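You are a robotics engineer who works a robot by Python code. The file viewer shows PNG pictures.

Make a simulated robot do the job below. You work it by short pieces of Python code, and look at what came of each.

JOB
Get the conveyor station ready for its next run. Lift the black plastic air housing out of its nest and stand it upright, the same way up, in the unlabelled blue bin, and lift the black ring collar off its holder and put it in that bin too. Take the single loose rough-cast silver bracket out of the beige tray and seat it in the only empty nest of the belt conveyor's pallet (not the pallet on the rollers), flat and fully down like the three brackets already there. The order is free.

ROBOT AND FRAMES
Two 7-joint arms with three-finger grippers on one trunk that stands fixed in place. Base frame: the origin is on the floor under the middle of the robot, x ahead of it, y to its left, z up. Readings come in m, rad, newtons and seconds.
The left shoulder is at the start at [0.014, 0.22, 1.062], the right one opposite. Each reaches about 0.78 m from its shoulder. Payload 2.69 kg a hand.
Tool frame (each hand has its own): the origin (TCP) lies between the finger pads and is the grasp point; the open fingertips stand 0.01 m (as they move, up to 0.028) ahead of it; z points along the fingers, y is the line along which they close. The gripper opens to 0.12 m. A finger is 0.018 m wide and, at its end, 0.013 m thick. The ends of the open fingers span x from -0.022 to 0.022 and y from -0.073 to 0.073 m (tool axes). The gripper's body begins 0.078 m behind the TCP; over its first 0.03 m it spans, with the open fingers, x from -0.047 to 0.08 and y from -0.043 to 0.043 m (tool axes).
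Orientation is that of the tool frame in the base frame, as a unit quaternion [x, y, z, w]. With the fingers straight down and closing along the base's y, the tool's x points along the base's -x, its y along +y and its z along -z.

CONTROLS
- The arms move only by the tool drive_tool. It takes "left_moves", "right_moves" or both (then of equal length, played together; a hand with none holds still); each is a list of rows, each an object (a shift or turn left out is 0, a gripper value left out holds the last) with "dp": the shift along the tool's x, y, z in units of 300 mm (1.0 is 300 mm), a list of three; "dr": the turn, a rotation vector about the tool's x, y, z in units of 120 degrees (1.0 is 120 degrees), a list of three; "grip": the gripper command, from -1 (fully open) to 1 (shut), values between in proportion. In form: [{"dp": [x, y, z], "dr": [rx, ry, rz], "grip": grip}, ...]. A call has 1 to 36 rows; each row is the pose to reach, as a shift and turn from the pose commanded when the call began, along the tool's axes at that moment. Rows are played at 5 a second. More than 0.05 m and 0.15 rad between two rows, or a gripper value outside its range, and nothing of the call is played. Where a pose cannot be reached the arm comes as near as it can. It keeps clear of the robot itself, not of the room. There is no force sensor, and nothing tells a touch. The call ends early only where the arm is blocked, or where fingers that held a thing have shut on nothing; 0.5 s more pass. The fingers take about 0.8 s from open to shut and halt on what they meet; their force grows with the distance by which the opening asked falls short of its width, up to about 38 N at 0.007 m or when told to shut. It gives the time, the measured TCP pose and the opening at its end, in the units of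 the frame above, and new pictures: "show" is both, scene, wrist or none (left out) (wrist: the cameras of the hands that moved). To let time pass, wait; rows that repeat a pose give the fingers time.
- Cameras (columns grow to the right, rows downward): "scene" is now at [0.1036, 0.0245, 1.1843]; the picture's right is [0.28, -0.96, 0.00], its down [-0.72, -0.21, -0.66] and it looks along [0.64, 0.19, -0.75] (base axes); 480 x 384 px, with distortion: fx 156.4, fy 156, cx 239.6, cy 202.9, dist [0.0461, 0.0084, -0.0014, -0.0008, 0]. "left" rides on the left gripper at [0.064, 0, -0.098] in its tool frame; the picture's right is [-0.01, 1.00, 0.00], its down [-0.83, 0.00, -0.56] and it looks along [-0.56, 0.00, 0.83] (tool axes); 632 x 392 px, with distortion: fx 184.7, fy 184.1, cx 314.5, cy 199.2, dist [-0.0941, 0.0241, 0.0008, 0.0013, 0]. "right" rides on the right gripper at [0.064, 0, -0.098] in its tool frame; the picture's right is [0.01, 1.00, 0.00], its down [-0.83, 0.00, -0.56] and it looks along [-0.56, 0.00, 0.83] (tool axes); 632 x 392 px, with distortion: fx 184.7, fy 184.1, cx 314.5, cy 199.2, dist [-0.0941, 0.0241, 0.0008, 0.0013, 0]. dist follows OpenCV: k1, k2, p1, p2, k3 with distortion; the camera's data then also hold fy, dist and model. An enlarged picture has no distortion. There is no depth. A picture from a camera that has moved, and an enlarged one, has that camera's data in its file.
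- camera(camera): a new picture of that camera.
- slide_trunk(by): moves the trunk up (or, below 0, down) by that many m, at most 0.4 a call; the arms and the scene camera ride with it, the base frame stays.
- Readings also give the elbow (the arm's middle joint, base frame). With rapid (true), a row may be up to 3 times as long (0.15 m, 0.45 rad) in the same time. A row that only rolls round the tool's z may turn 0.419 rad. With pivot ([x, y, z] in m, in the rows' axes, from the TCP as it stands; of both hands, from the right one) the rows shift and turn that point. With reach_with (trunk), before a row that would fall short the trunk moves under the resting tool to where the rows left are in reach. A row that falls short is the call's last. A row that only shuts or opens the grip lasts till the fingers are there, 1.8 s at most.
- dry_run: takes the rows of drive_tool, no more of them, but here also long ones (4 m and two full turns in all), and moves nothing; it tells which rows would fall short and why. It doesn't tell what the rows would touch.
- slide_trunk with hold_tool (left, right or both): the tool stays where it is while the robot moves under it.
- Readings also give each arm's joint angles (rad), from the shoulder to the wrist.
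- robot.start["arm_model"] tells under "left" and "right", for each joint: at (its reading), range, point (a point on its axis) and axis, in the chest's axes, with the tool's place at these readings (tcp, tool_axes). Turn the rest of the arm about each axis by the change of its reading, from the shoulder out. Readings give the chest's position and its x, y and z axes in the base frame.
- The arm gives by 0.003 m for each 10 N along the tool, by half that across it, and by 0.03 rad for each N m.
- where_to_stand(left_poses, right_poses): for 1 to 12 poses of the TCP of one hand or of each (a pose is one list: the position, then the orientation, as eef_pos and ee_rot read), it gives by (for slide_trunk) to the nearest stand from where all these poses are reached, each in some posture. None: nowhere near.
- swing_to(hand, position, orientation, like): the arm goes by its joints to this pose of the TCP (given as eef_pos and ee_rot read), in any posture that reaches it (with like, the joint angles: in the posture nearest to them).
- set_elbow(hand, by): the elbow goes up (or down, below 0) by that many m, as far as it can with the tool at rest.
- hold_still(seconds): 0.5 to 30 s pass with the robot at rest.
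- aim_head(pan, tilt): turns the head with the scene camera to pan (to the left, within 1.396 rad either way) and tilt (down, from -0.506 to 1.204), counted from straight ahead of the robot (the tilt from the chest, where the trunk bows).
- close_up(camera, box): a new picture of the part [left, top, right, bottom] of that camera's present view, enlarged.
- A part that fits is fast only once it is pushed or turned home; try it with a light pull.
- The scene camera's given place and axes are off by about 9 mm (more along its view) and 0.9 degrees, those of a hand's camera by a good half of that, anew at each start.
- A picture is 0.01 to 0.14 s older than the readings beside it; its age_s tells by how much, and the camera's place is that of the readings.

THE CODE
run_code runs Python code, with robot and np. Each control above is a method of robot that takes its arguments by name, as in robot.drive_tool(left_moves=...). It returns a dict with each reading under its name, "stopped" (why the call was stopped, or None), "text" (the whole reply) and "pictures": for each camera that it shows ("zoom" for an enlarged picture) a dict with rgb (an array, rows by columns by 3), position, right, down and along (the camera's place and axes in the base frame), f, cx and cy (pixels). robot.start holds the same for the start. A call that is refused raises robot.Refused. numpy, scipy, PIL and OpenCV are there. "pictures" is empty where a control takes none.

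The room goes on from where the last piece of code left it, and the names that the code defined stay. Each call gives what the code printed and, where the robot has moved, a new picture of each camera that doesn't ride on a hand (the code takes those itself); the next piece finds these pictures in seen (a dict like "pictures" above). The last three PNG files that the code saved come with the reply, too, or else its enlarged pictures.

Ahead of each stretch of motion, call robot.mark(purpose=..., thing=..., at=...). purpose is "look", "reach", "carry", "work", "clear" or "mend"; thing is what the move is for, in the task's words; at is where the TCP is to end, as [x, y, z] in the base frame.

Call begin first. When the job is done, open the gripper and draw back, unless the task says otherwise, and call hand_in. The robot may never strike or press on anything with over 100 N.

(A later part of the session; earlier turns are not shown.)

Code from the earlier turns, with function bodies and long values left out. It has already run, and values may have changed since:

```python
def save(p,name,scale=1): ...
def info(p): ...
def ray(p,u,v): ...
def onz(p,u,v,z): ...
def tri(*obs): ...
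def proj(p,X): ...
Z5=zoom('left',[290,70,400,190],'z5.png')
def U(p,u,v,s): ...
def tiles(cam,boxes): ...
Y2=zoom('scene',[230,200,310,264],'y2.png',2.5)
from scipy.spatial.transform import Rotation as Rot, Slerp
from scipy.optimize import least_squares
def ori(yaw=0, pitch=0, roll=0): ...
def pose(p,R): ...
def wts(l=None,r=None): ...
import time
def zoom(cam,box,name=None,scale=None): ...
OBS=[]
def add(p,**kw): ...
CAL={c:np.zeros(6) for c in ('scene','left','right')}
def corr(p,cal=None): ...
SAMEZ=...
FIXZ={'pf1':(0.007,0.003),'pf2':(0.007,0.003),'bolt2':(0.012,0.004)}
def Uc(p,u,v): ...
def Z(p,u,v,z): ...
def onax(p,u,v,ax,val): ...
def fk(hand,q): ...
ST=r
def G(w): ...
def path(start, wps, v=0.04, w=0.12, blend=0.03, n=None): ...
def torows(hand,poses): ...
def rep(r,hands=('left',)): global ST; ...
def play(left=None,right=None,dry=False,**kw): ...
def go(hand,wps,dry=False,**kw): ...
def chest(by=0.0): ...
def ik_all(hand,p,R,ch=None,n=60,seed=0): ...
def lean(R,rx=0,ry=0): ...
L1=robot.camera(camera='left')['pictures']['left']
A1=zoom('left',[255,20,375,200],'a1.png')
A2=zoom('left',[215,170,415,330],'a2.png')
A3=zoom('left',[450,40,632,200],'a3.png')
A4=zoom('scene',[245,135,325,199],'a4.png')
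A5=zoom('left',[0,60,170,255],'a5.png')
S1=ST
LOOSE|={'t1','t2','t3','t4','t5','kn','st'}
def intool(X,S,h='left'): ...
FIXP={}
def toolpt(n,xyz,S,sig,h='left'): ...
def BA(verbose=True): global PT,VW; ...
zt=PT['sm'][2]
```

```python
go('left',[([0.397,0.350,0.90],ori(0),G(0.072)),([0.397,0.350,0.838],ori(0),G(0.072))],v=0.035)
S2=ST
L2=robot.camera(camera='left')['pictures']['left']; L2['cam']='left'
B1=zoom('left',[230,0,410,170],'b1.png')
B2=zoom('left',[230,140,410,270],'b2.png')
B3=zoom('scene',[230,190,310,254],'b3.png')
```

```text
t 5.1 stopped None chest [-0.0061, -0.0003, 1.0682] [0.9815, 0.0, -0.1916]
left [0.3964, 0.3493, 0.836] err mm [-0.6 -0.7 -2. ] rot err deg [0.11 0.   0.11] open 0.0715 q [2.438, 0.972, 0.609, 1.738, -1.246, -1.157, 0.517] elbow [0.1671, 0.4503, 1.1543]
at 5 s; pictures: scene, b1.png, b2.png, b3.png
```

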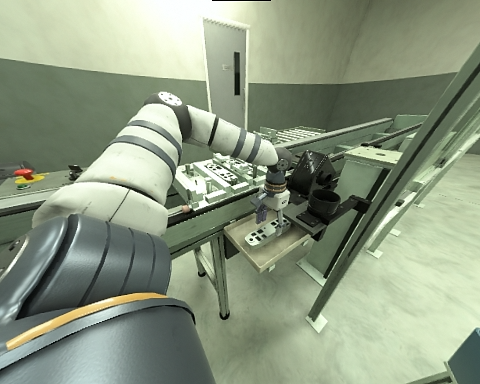

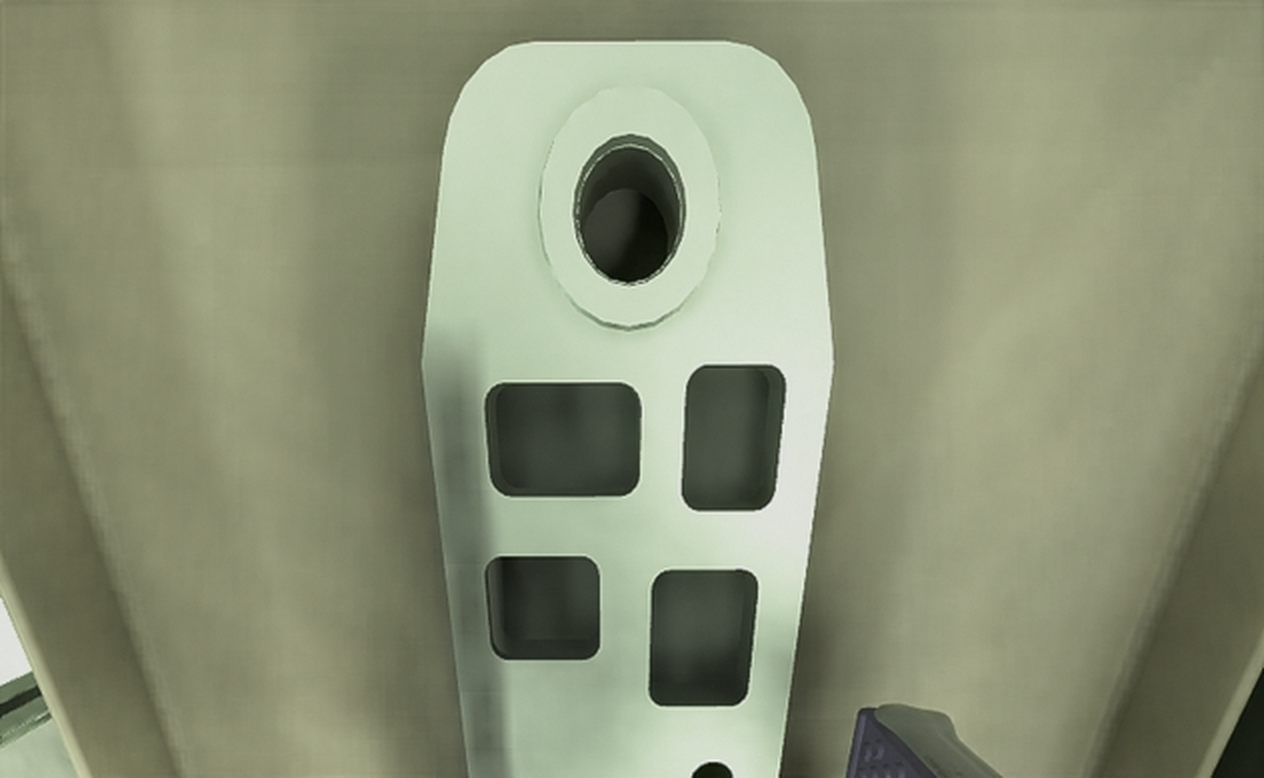

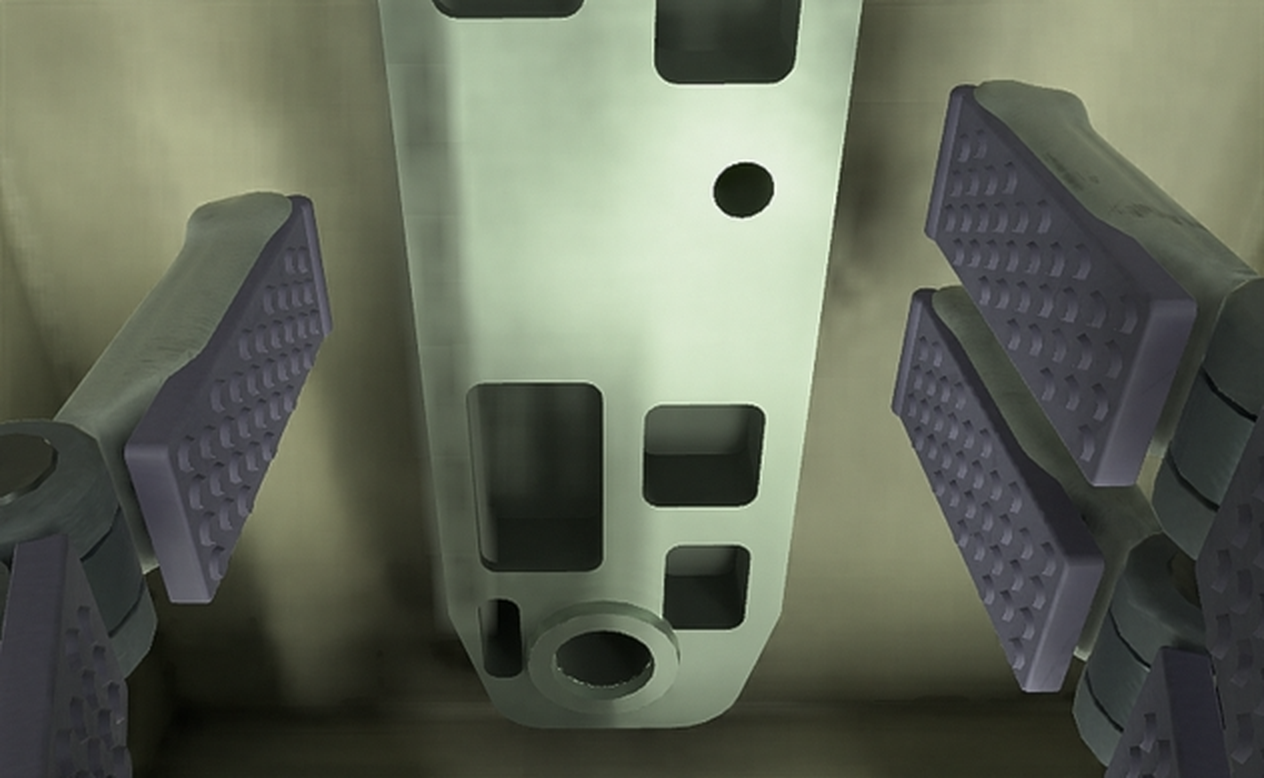

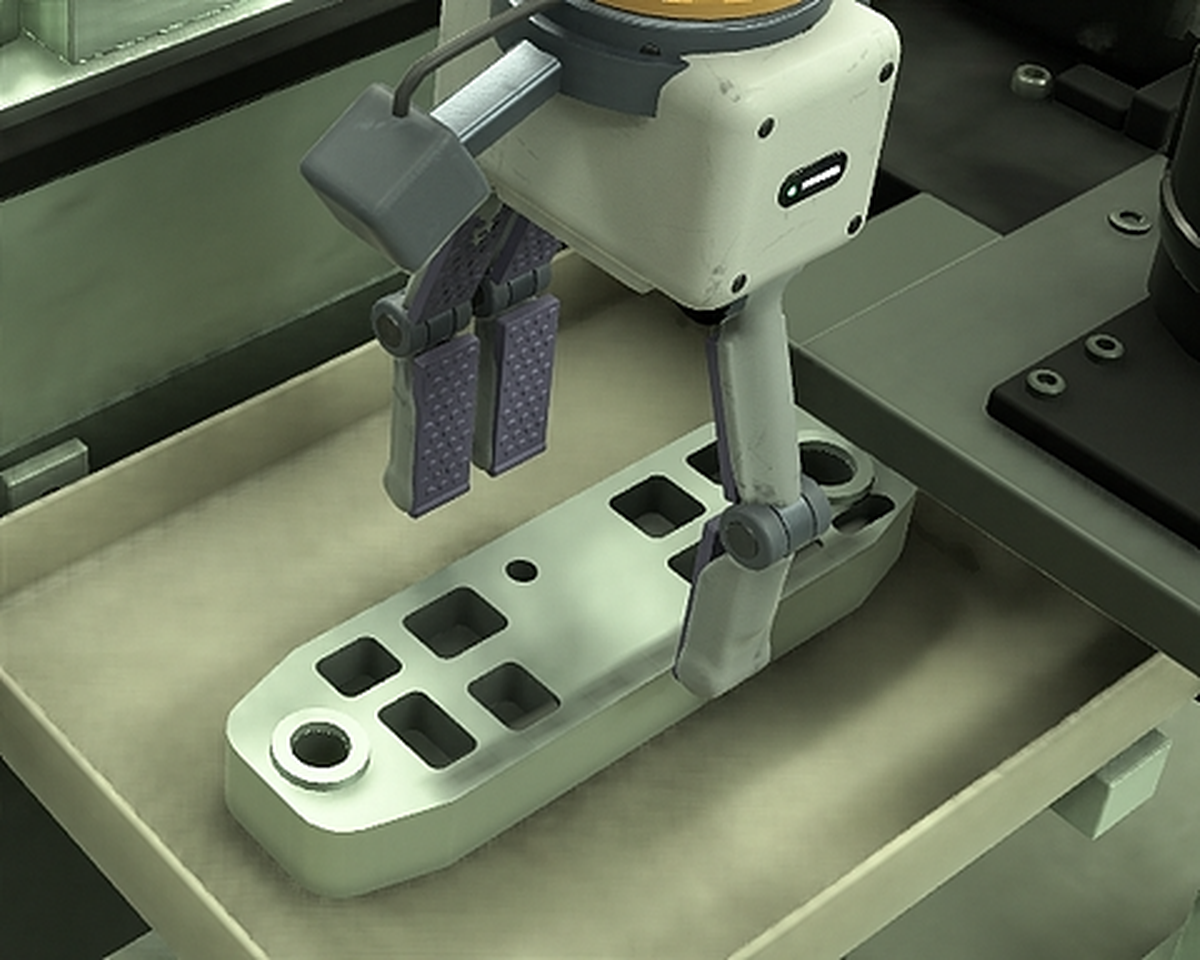

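```python
def mid(p,*pts):
    s=2.5 if p['cam']=='scene' else 2
    X=np.mean([onz(*U(p,u,v,s),p['position'][2]-0.2) for u,v in pts],0); u,v=proj(p,X)[0]
    return ((u+.5)*s-.5,(v+.5)*s-.5)
def box(p,t,b,l,r):
    # t,b,l,r: points on the four edges (or extremes); true centre of a level feature
    s=2.5 if p['cam']=='scene' else 2
    z=p['position'][2]-0.2; T,B,L,R=[onz(*U(p,u,v,s),z) for u,v in (t,b,l,r)]
    e=np.array([p['right'][0],p['right'][1],0]); e/=np.linalg.norm(e)
    X=(T+B)/2; X=X+e*(((L+R)/2-X)@e); u,v=proj(p,X)[0]
    return ((u+.5)*s-.5,(v+.5)*s-.5)
add(B1,hA=box(B1,(630,134),(629,286),(573,210),(686,210)),w1=box(B1,(738,365),(728,511),(684,438),(781,438)),w2=box(B1,(563,382),(566,496),(487,440),(640,440)),w3=box(B1,(705,570),(698,706),(650,638),(753,638)),w4=box(B1,(542,556),(545,659),(487,608),(600,608)))
add(B2,sm=box(B2,(745,162),(743,218),(713,190),(774,190)),hB=box(B2,(602,631),(602,687),(551,659),(655,659)),w5=box(B2,(705,405),(700,506),(644,456),(761,456)),w6=box(B2,(535,383),(540,571),(473,478),(603,478)),u1=(953,87),u2=(925,235),u3=(914,291),u4=(892,411),u5=(308,198),u6=(331,331))
add(B3,hA=(321,743),sm=(521,570),w1=(358,666),w2=(427,729),w3=(455,622),w4=(514,696),w5=(657,506),s1=(1045,381),s2=(1104,346),s5=(1129,220),u1=(414,517),u2=(469,490),u3=(493,476),u4=(546,449),u5=(673,675))
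for n,xyz in dict(u1=(.022,.036,.025),u2=(.004,.036,.025),u3=(-.004,.036,.025),u4=(-.022,.036,.025),u5=(.009,-.036,.025),u6=(-.009,-.036,.025)).items(): toolpt(n,xyz,S2,(.0008,.001,.0015)); LOOSE.add(n)
BA(['hA','hB','sm','pinB','thin','d1a','sm2','s1','ring','bNL','bFL','fNR','fFR'])
for n in ('u1','u2','u3','u4','u5','u6','hA','sm','hB'): print(n,intool(PT[n],S2))
zt=PT['sm'][2]
print('edges',[Z(B1,*q,zt) for q in [(422,361),(834,361),(630,41)]],[Z(B2,*q,zt) for q in [(447,610),(782,612),(610,728)]])
print(B1['position'],intool(B1['position'],S2),intool(A1['position'],S1))
```

```text
scene [-3.9  6.7  0.9] [-0.23  0.34  0.07] +- [0.9 0.9 1. ] [0.09 0.1  0.11]
left [-4.7 -3.6 10.1] [ 0.18  0.62 -0.05] +- [0.6 0.5 0.8] [0.09 0.1  0.12]
right [0.5 0.  5.9] [-0.5   0.56  0.09] +- [1.6 1.4 1.3] [0.12 0.13 0.14]
rms 0.64 [('s5', 'scene', 2, 2.0), ('hB', 'scene', 2, 1.9), ('hB', 'scene', 0, 1.8), ('hB', 'left', 5, 1.7), ('pal', 'left', 1, 1.5)]
hA [0.3152 0.3496 0.8024] [0.5 0.5 0.8]
hB [0.4793 0.3478 0.8019] [0.8 0.5 0.9]
sm [0.3919 0.3656 0.8002] [0.5 0.4 0.8]
pinB [0.2774 0.7184 0.9263] [1.  1.8 1.2]
thin [0.2594 0.6326 0.9255] [0.9 1.4 1.1]
d1a [0.3143 0.5031 0.9336] [0.6 0.7 0.9]
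sm2 [0.3631 0.6323 0.9287] [0.9 1.1 0.9]
s1 [0.4636 0.287  0.8775] [0.6 0.5 0.8]
ring [0.6443 0.4076 1.014 ] [1.4 1.  1. ]
bNL [ 0.3043 -0.222   0.7779] [2.  2.4 2.7]
bFL [ 0.5615 -0.0838  0.7779] [2.7 2.  2.7]
fNR [ 0.421  -0.3941  0.6548] [3.5 7.3 8.1]
fFR [ 0.6405 -0.2794  0.6505] [7.  5.5 8.7]
u1 [0.0221 0.0367 0.0245]
u2 [0.004  0.0366 0.0246]
u3 [-0.0039  0.0366  0.0246]
u4 [-0.0221  0.0366  0.0244]
u5 [ 0.0087 -0.0362  0.0249]
u6 [-0.0093 -0.0359  0.0244]
hA [0.0812 0.0002 0.0336]
sm [0.0045 0.0164 0.0358]
hB [-0.0829 -0.0013  0.0341]
edges [array([0.3298, 0.3218, 0.8002]), array([0.3298, 0.3776, 0.8002]), array([0.3002, 0.3495, 0.8002])] [array([0.4684, 0.3217, 0.8002]), array([0.4691, 0.3779, 0.8002]), array([0.4995, 0.3491, 0.8002])]
[0.3313 0.3523 0.9357] [ 0.0651  0.0027 -0.0997] [ 0.0642 -0.0004 -0.0979]
at 5 s; pictures: none, as the robot has not moved
```

```python
for p in (L2,B1,B2): print(p['position'],p['right'],p['along'],p['age_s'])
for i in range(3):
    r_=robot.camera(camera='left'); p=r_['pictures']['left']; print(p['position'],p['right'],p['along'],r_['taken'],r_['text']); time.sleep(0.5)
for p in (L1,A1,A2,A3,A5): print(p['position'],p['right'],p['along'],p['age_s'])
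print(B3['position'],robot.camera(camera='scene')['pictures']['scene']['position'])
```

```text
[0.3313 0.3523 0.9357] [ 0.0066  1.     -0.0041] [ 0.5556 -0.0071 -0.8314] 0.109
[0.3313 0.3523 0.9357] [ 0.0066  1.     -0.0041] [ 0.5556 -0.0071 -0.8314] 0.109
[0.3313 0.3523 0.9357] [ 0.0066  1.     -0.0041] [ 0.5556 -0.0071 -0.8314] 0.109
[0.3313 0.3523 0.9357] [ 0.0066  1.     -0.0041] [ 0.5556 -0.0071 -0.8314]  taken
[0.3313 0.3523 0.9357] [ 0.0066  1.     -0.0041] [ 0.5556 -0.0071 -0.8314]  taken
[0.3313 0.3523 0.9357] [ 0.0066  1.     -0.0041] [ 0.5556 -0.0071 -0.8314]  taken
[0.3264 0.3453 1.0889] [ 0.0075  1.     -0.0009] [ 0.5546 -0.0049 -0.8321] 0.119
[0.3264 0.3453 1.0889] [ 0.0075  1.     -0.0009] [ 0.5546 -0.0049 -0.8321] 0.119
[0.3264 0.3453 1.0889] [ 0.0075  1.     -0.0009] [ 0.5546 -0.0049 -0.8321] 0.119
[0.3264 0.3453 1.0889] [ 0.0075  1.     -0.0009] [ 0.5546 -0.0049 -0.8321] 0.119
[0.3264 0.3453 1.0889] [ 0.0075  1.     -0.0009] [ 0.5546 -0.0049 -0.8321] 0.119
[0.0765 0.0803 1.2082] [0.0765 0.0803 1.2082]
at 5 s; pictures: none, as the robot has not moved
```

```python
go('left',[([0.397,0.350,0.820],ori(0),G(0.064))],n=3)
S3=ST
C2=zoom('left',[230,140,410,285],'c2.png'); print(C2['position'],C2['right'],C2['along'])
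C3=zoom('scene',[230,190,310,254],'c3.png'); print(C3['position'])
```

```text
t 6.1 stopped None chest [-0.0062, -0.0003, 1.0682] [0.9815, 0.0, -0.1916]
left [0.3974, 0.3499, 0.8211] err mm [ 0.4 -0.1  1.1] rot err deg [0.11 0.   0.23] open 0.0638 q [2.4, 0.962, 0.597, 1.735, -1.26, -1.112, 0.524] elbow [0.1723, 0.4513, 1.1491]
[0.332  0.3499 0.9187] [ 0.0063  1.     -0.0058] [ 0.5573 -0.0083 -0.8303]
[0.0764 0.0803 1.2082]
at 6 s; pictures: scene, c2.png, c3.png
```

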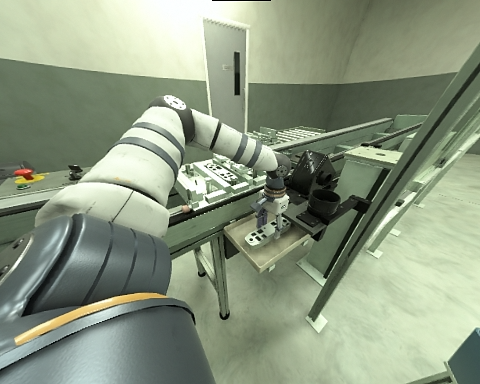

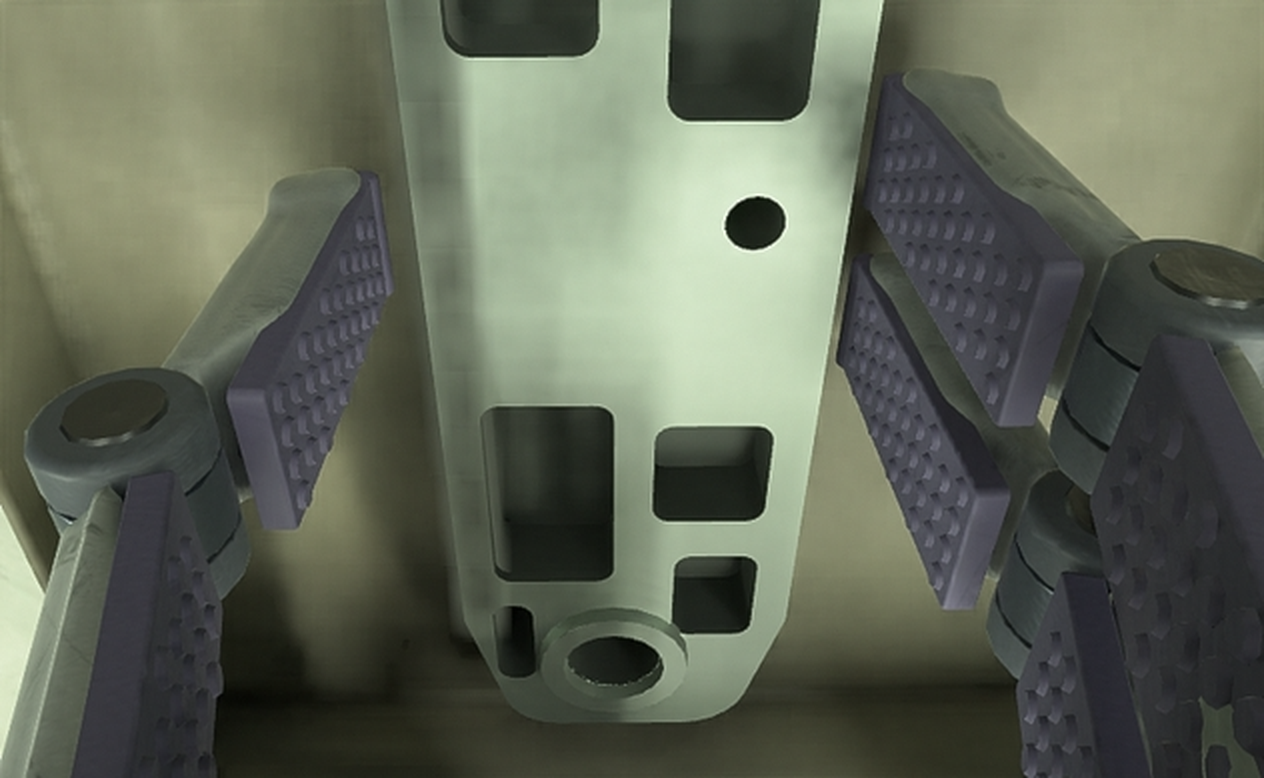

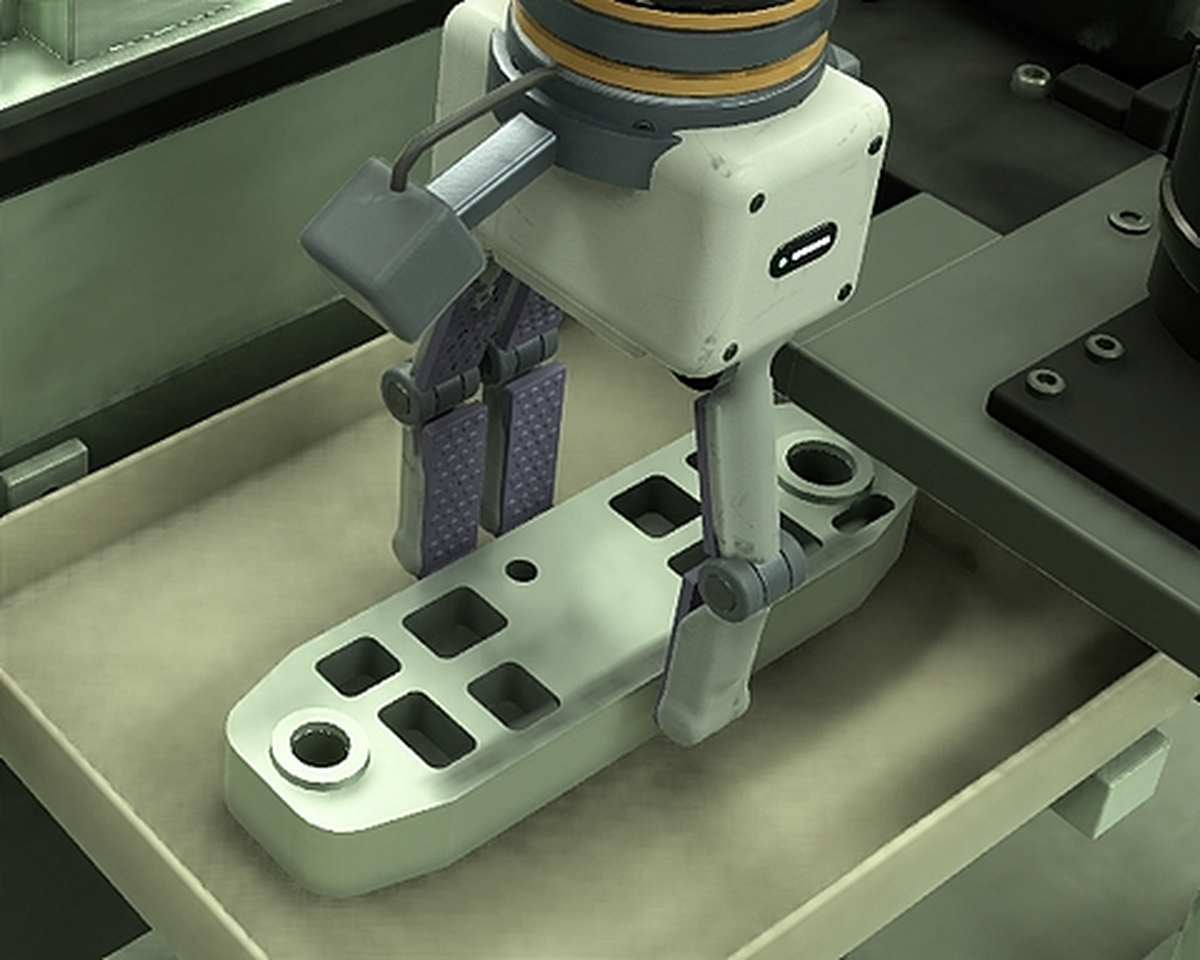

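```python
add(C2,sm=box(C2,(757,196),(753,250),(725,224),(786,222)),hB=box(C2,(614,636),(614,686),(565,661),(664,661)),w5=box(C2,(715,426),(710,521),(654,474),(770,474)),w6=box(C2,(547,407),(553,581),(488,495),(614,495)),v1=(886,76),v2=(865,208),v3=(855,259),v4=(837,362),v5=(377,175),v6=(393,293))
add(C3,v5=(655,724))
for n,xyz in dict(v1=(.022,.032,.026),v2=(.004,.032,.026),v3=(-.004,.032,.026),v4=(-.022,.032,.026),v5=(.009,-.032,.026),v6=(-.009,-.032,.026)).items(): toolpt(n,xyz,S3,(.001,.001,.0015)); LOOSE.add(n)
import inspect
BA(['hA','hB','sm','v5','v1','v4','u5','pinB','d1a'])
print(onax(C3,655,724,1,0.3497-0.0325),onax(B3,673,675,1,0.3497-0.0365))
```

```text
scene [-4.1  6.5  1.1] [-0.21  0.34  0.04] +- [0.9 0.9 0.9] [0.09 0.09 0.11]
left [-4.2 -3.5  9.8] [ 0.13  0.63 -0.06] +- [0.5 0.5 0.8] [0.09 0.09 0.12]
right [0.9 0.2 5.8] [-0.54  0.55  0.07] +- [1.6 1.4 1.3] [0.12 0.13 0.14]
rms 0.64 [('hB', 'scene', 0, 2.3), ('hB', 'scene', 2, 2.1), ('s5', 'scene', 2, 1.9), ('pal', 'left', 1, 1.5), ('s7', 'scene', 0, 1.5)]
hA [0.3155 0.3499 0.8026] [0.4 0.4 0.8]
hB [0.4797 0.3483 0.8019] [0.8 0.4 0.8]
sm [0.3922 0.366  0.8005] [0.5 0.3 0.8]
v5 [0.3882 0.3167 0.7942] [0.7 0.6 1.2]
v1 [0.3751 0.3815 0.7943] [0.7 0.6 1.3]
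v4 [0.4192 0.3815 0.7942] [0.8 0.6 1.2]
u5 [0.3878 0.3134 0.8114] [0.6 0.5 1. ]
pinB [0.2774 0.7187 0.9265] [1.  1.8 1.2]
d1a [0.3144 0.5035 0.9338] [0.6 0.6 0.8]
[0.3898 0.3172 0.7904] [0.3878 0.3132 0.8112]
at 6 s; pictures: none, as the robot has not moved
```

```python
p=np.array([0.397,0.350,0.819])
play(left=[(p,ori(0),G(0.060)),(p,ori(0),1.0),(p,ori(0),1.0)])
if 0.050<ST['left_opening']<0.058:
    robot.mark(purpose='carry',thing='silver bracket to the empty nest',at=[0.277,0.636,0.96])
    go('left',[([0.395,0.350,0.849],ori(0),None),([0.328,0.350,0.855],ori(0),None),([0.326,0.350,0.90],ori(0),None)],v=0.022,blend=0.015)
S4=ST
D1=zoom('left',[200,0,440,150],'d1.png')
D2=zoom('left',[230,140,410,285],'d2.png'); print(D2['position'],D2['right'],D2['along'])
D3=zoom('scene',[200,175,300,255],'d3.png'); print(D3['position'])
```

```text
t 7.3 stopped None chest [-0.0062, -0.0003, 1.0682] [0.9815, 0.0, -0.1916]
left [0.3974, 0.3502, 0.8211] err mm [0.4 0.2 2.1] rot err deg [0.   0.   0.11] open 0.056 q [2.4, 0.962, 0.597, 1.737, -1.262, -1.112, 0.524] elbow [0.1708, 0.4471, 1.1536]
t 9.4 stopped None chest [-0.0057, -0.0001, 1.0678] [0.9811, 0.0, -0.1938]
left [0.3264, 0.351, 0.9013] err mm [0.4 1.  1.3] rot err deg [0.   0.   0.11] open 0.056 q [2.669, 1.265, 0.733, 2.03, -1.335, -1.501, 0.648] elbow [0.0962, 0.4936, 1.1318]
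[0.2619 0.3518 0.9997] [ 0.0059  1.     -0.0021] [ 0.5558 -0.0051 -0.8313]
[0.0771 0.0805 1.2078]
at 9 s; pictures: scene, d1.png, d2.png, d3.png
```

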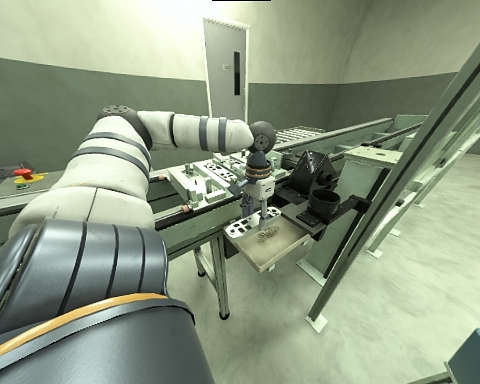

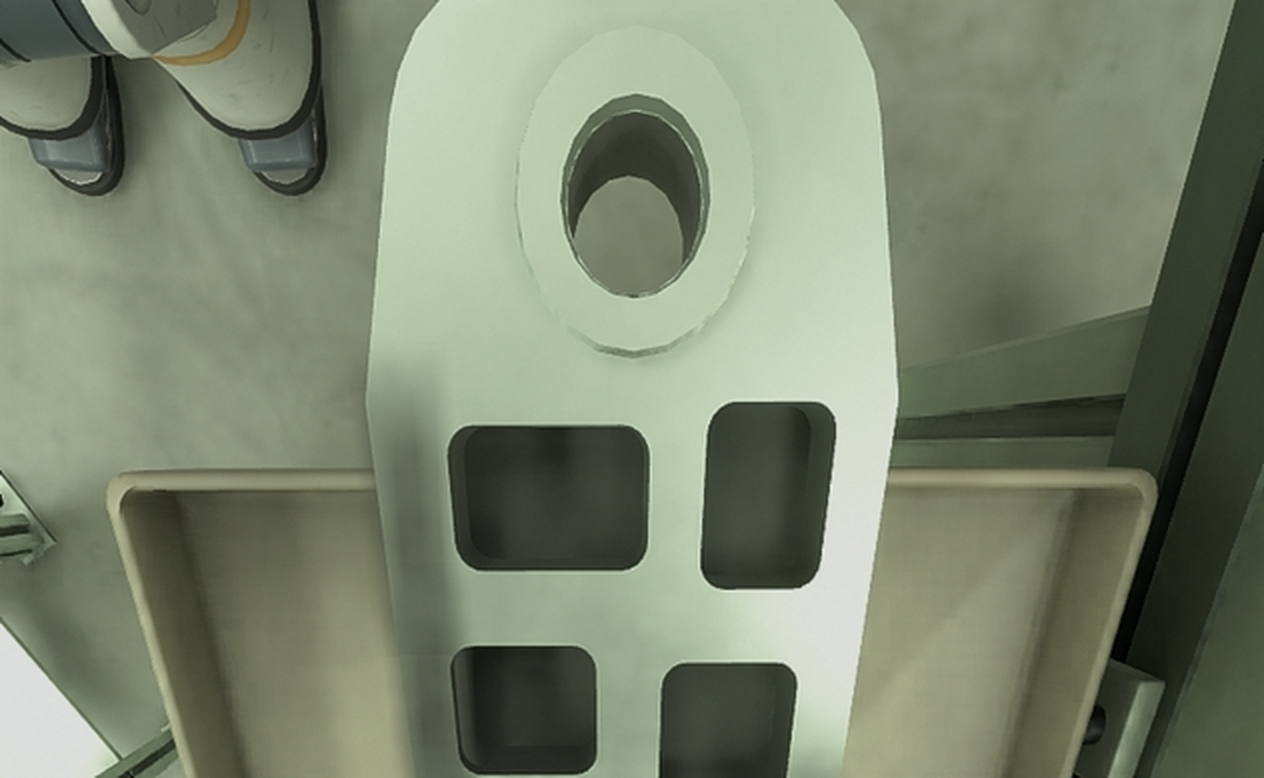

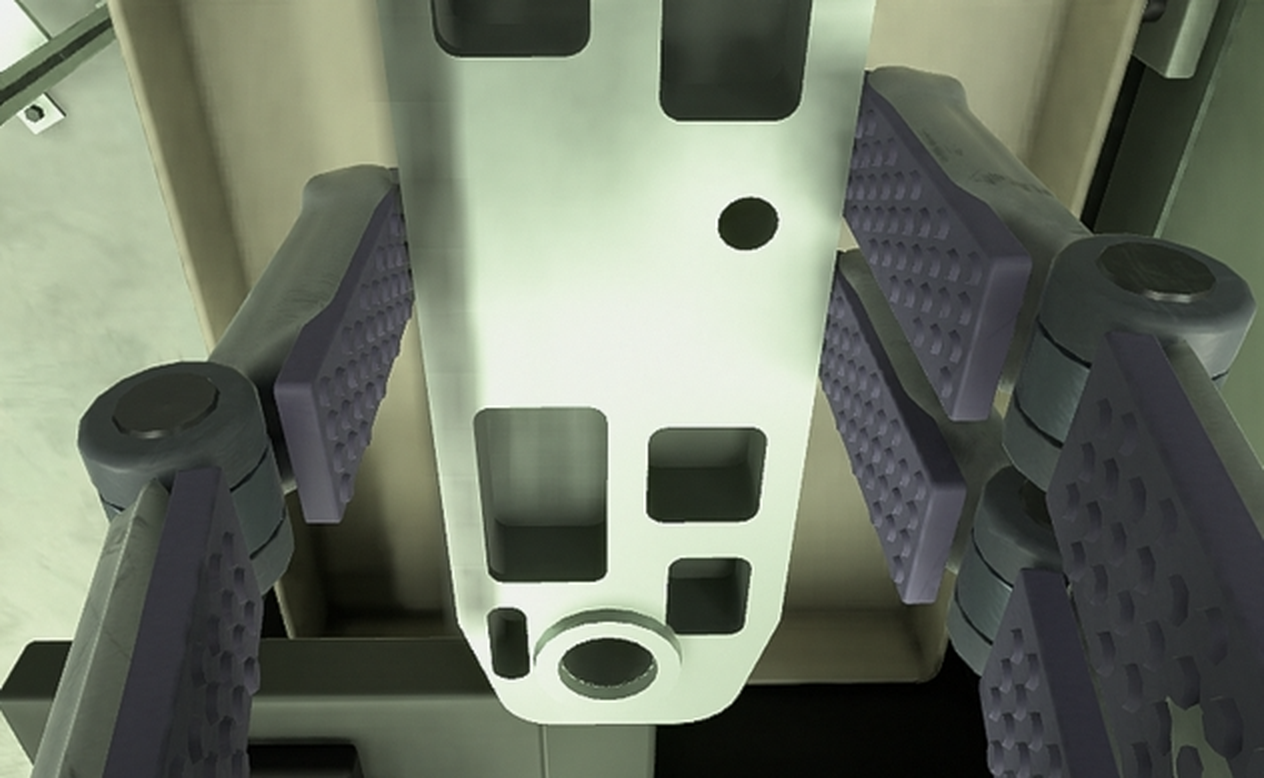

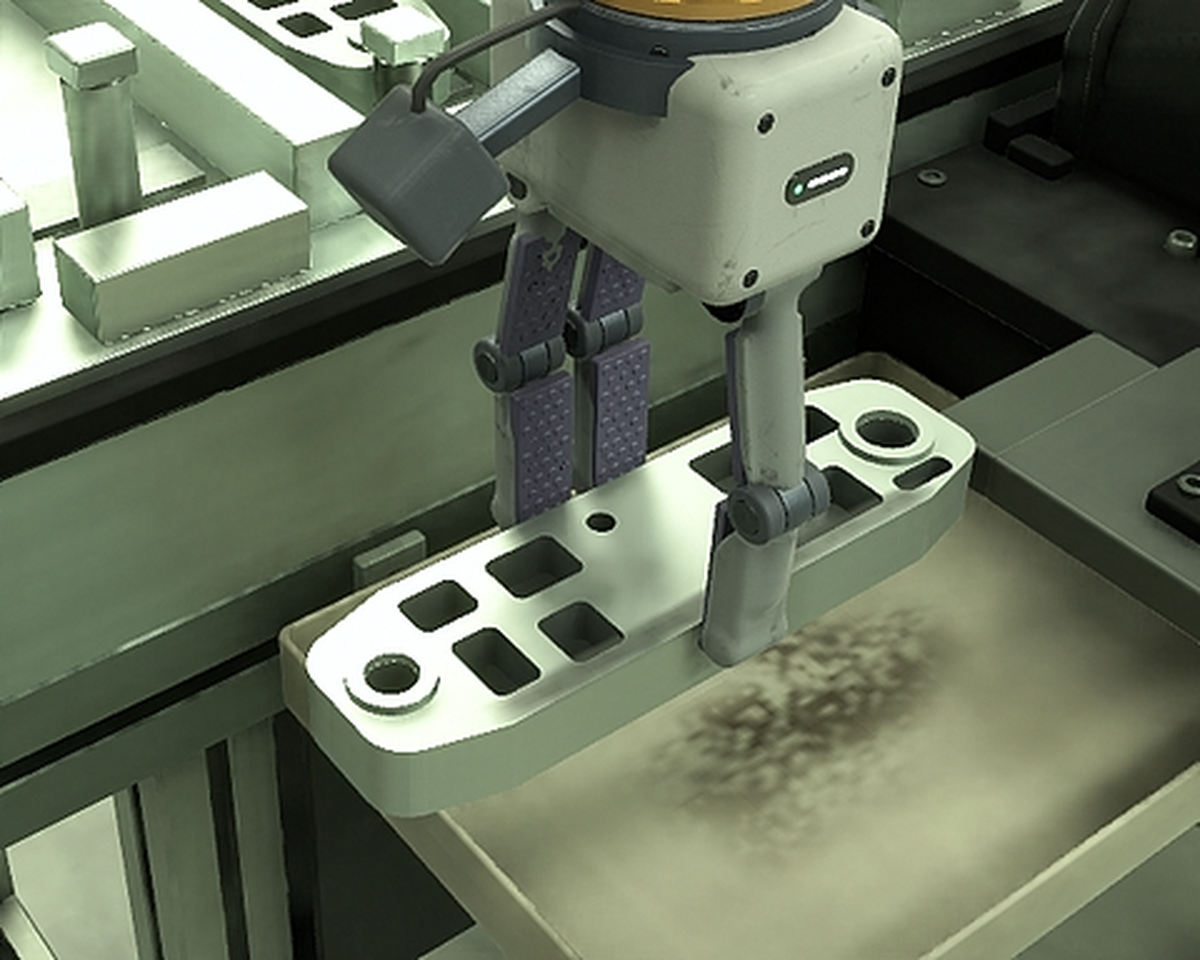

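```python
wp=[([0.332,0.352,0.985],ori(8),None),([0.36,0.41,1.035],lean(ori(45),8),None),([0.343,0.552,1.035],lean(ori(90),8),None)]
r_=go('left',wp,dry=True,w=0.13,blend=0.05)
if 'every row' in r_['text']:
    go('left',wp,w=0.13,blend=0.05)
    S5=ST
    L5=robot.camera(camera='left')['pictures']['left']; L5['cam']='left'; save(L5,'l5.png',2)
    print(proj(corr(L5),[PT['pinB'],PT['pinB']-[0.0016,0.164,0],PT['thin']]))
    E1=zoom('left',[320,40,520,180],'e1.png')
    E2=zoom('left',[300,200,460,320],'e2.png')
```

```text
every row is in reach
t 13.1 stopped None chest [-0.0055, -0.0004, 1.0669] [0.9805, 0.0, -0.1965]
left [0.342, 0.5511, 1.0344] err mm [-1.  -0.9 -0.6] rot err deg [-0.14  0.05  0.25] open 0.056 q [2.876, 1.185, 0.707, 1.274, -1.438, -1.861, 1.487] elbow [0.0903, 0.485, 1.1614]
[[355.17963608 233.84224067]
 [379.51603694 136.44838485]
 [378.16542052 192.98283613]]
at 13 s; pictures: scene, l5.png, e1.png, e2.png
```

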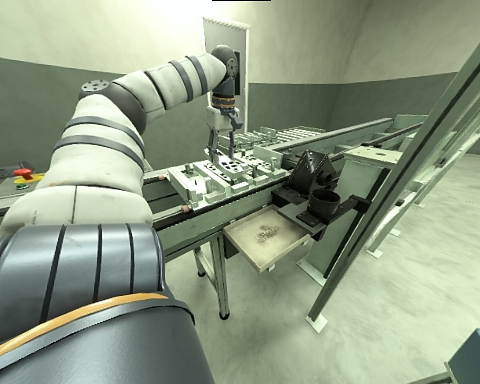

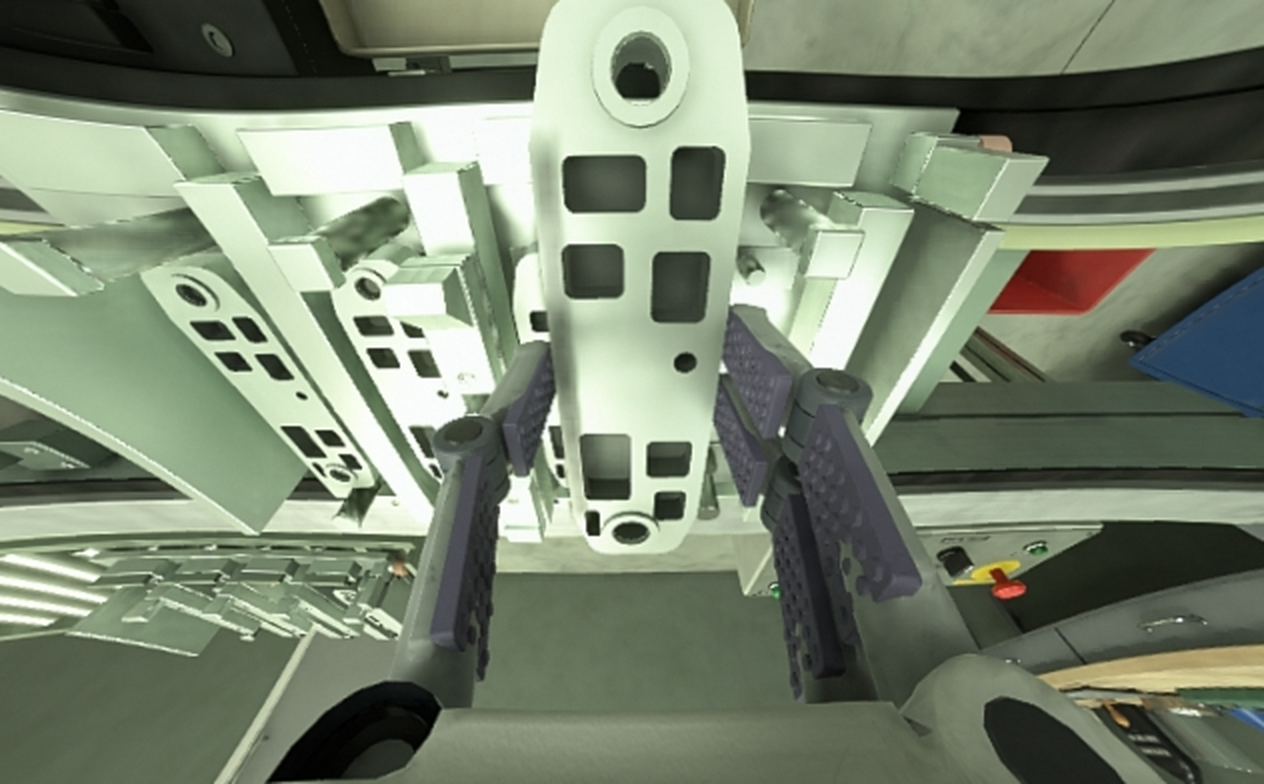

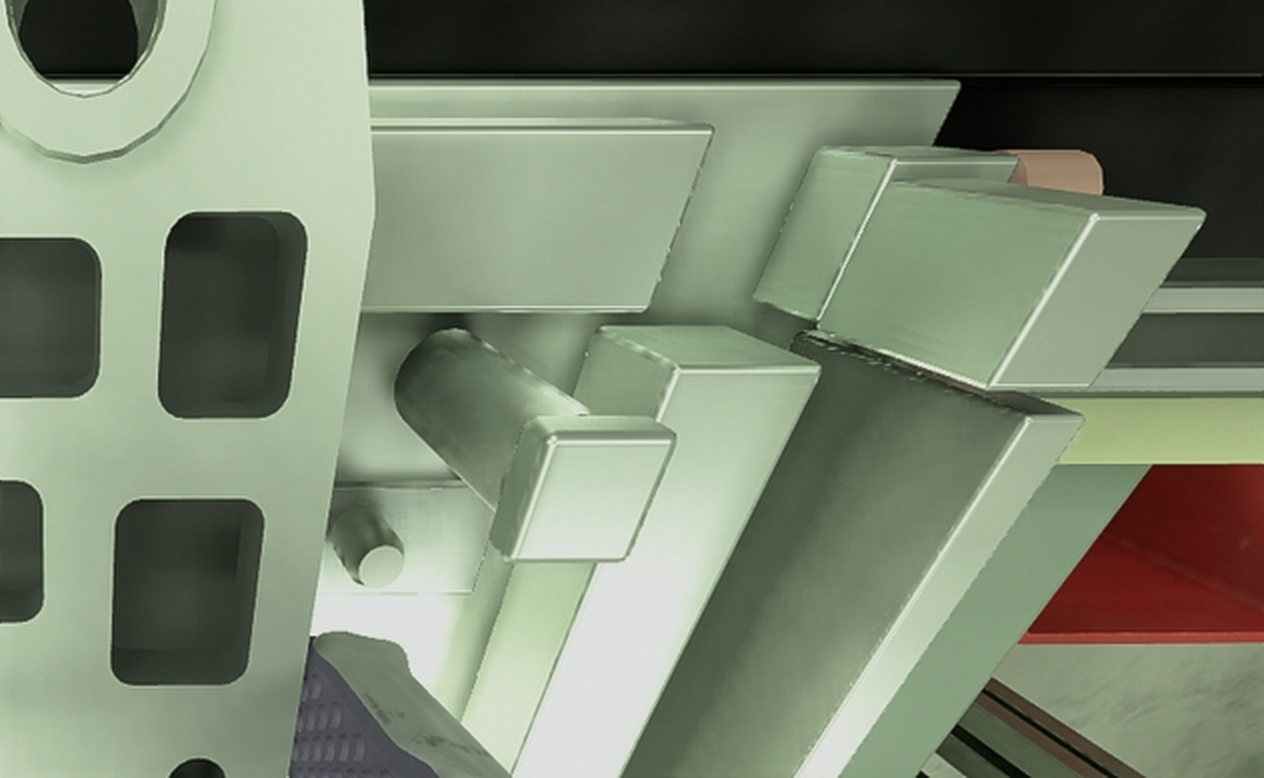

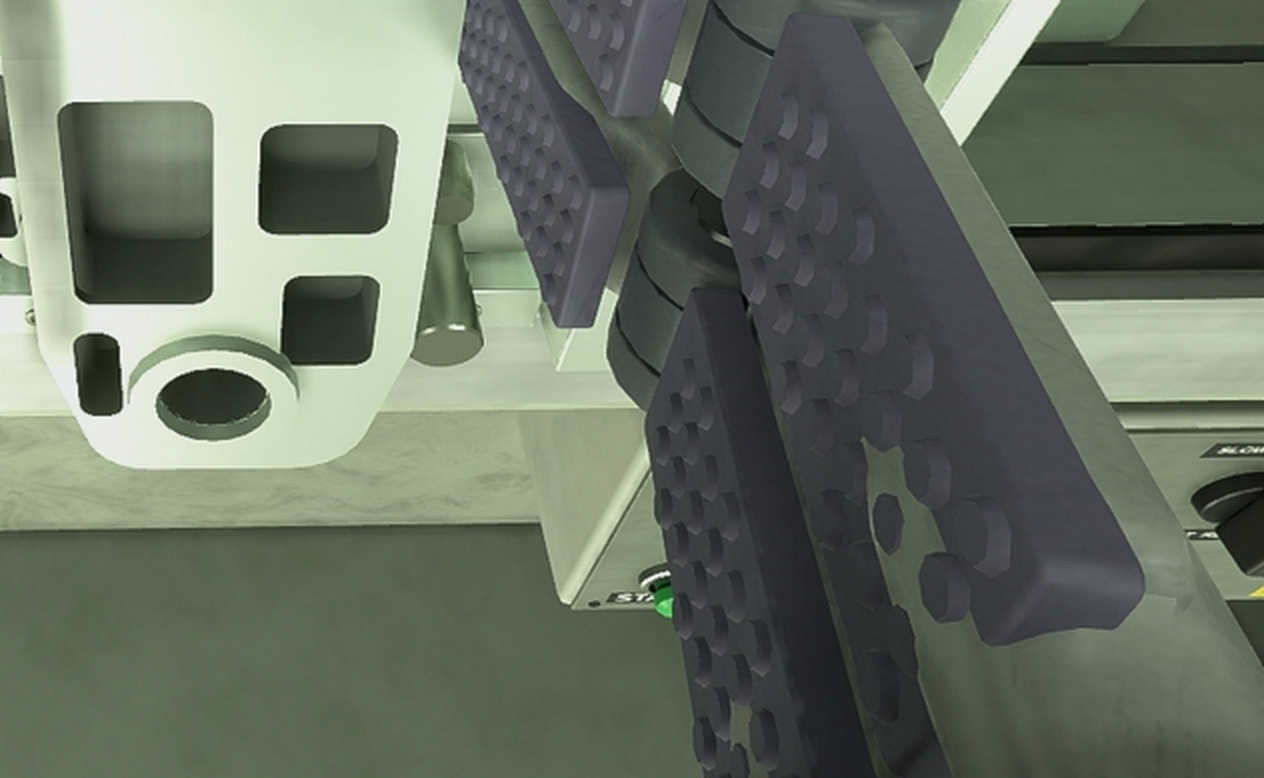

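```python
E3=zoom('left',[60,50,290,200],'e3.png')
E4=zoom('scene',[165,140,265,220],'e4.png')
E5=zoom('scene',[210,140,290,204],'e5.png')
print(E1['position'],E4['position'])
```

```text
[0.3423 0.4746 1.1211] [0.0779 0.0805 1.2072]
at 13 s; pictures: e3.png, e4.png, e5.png
```

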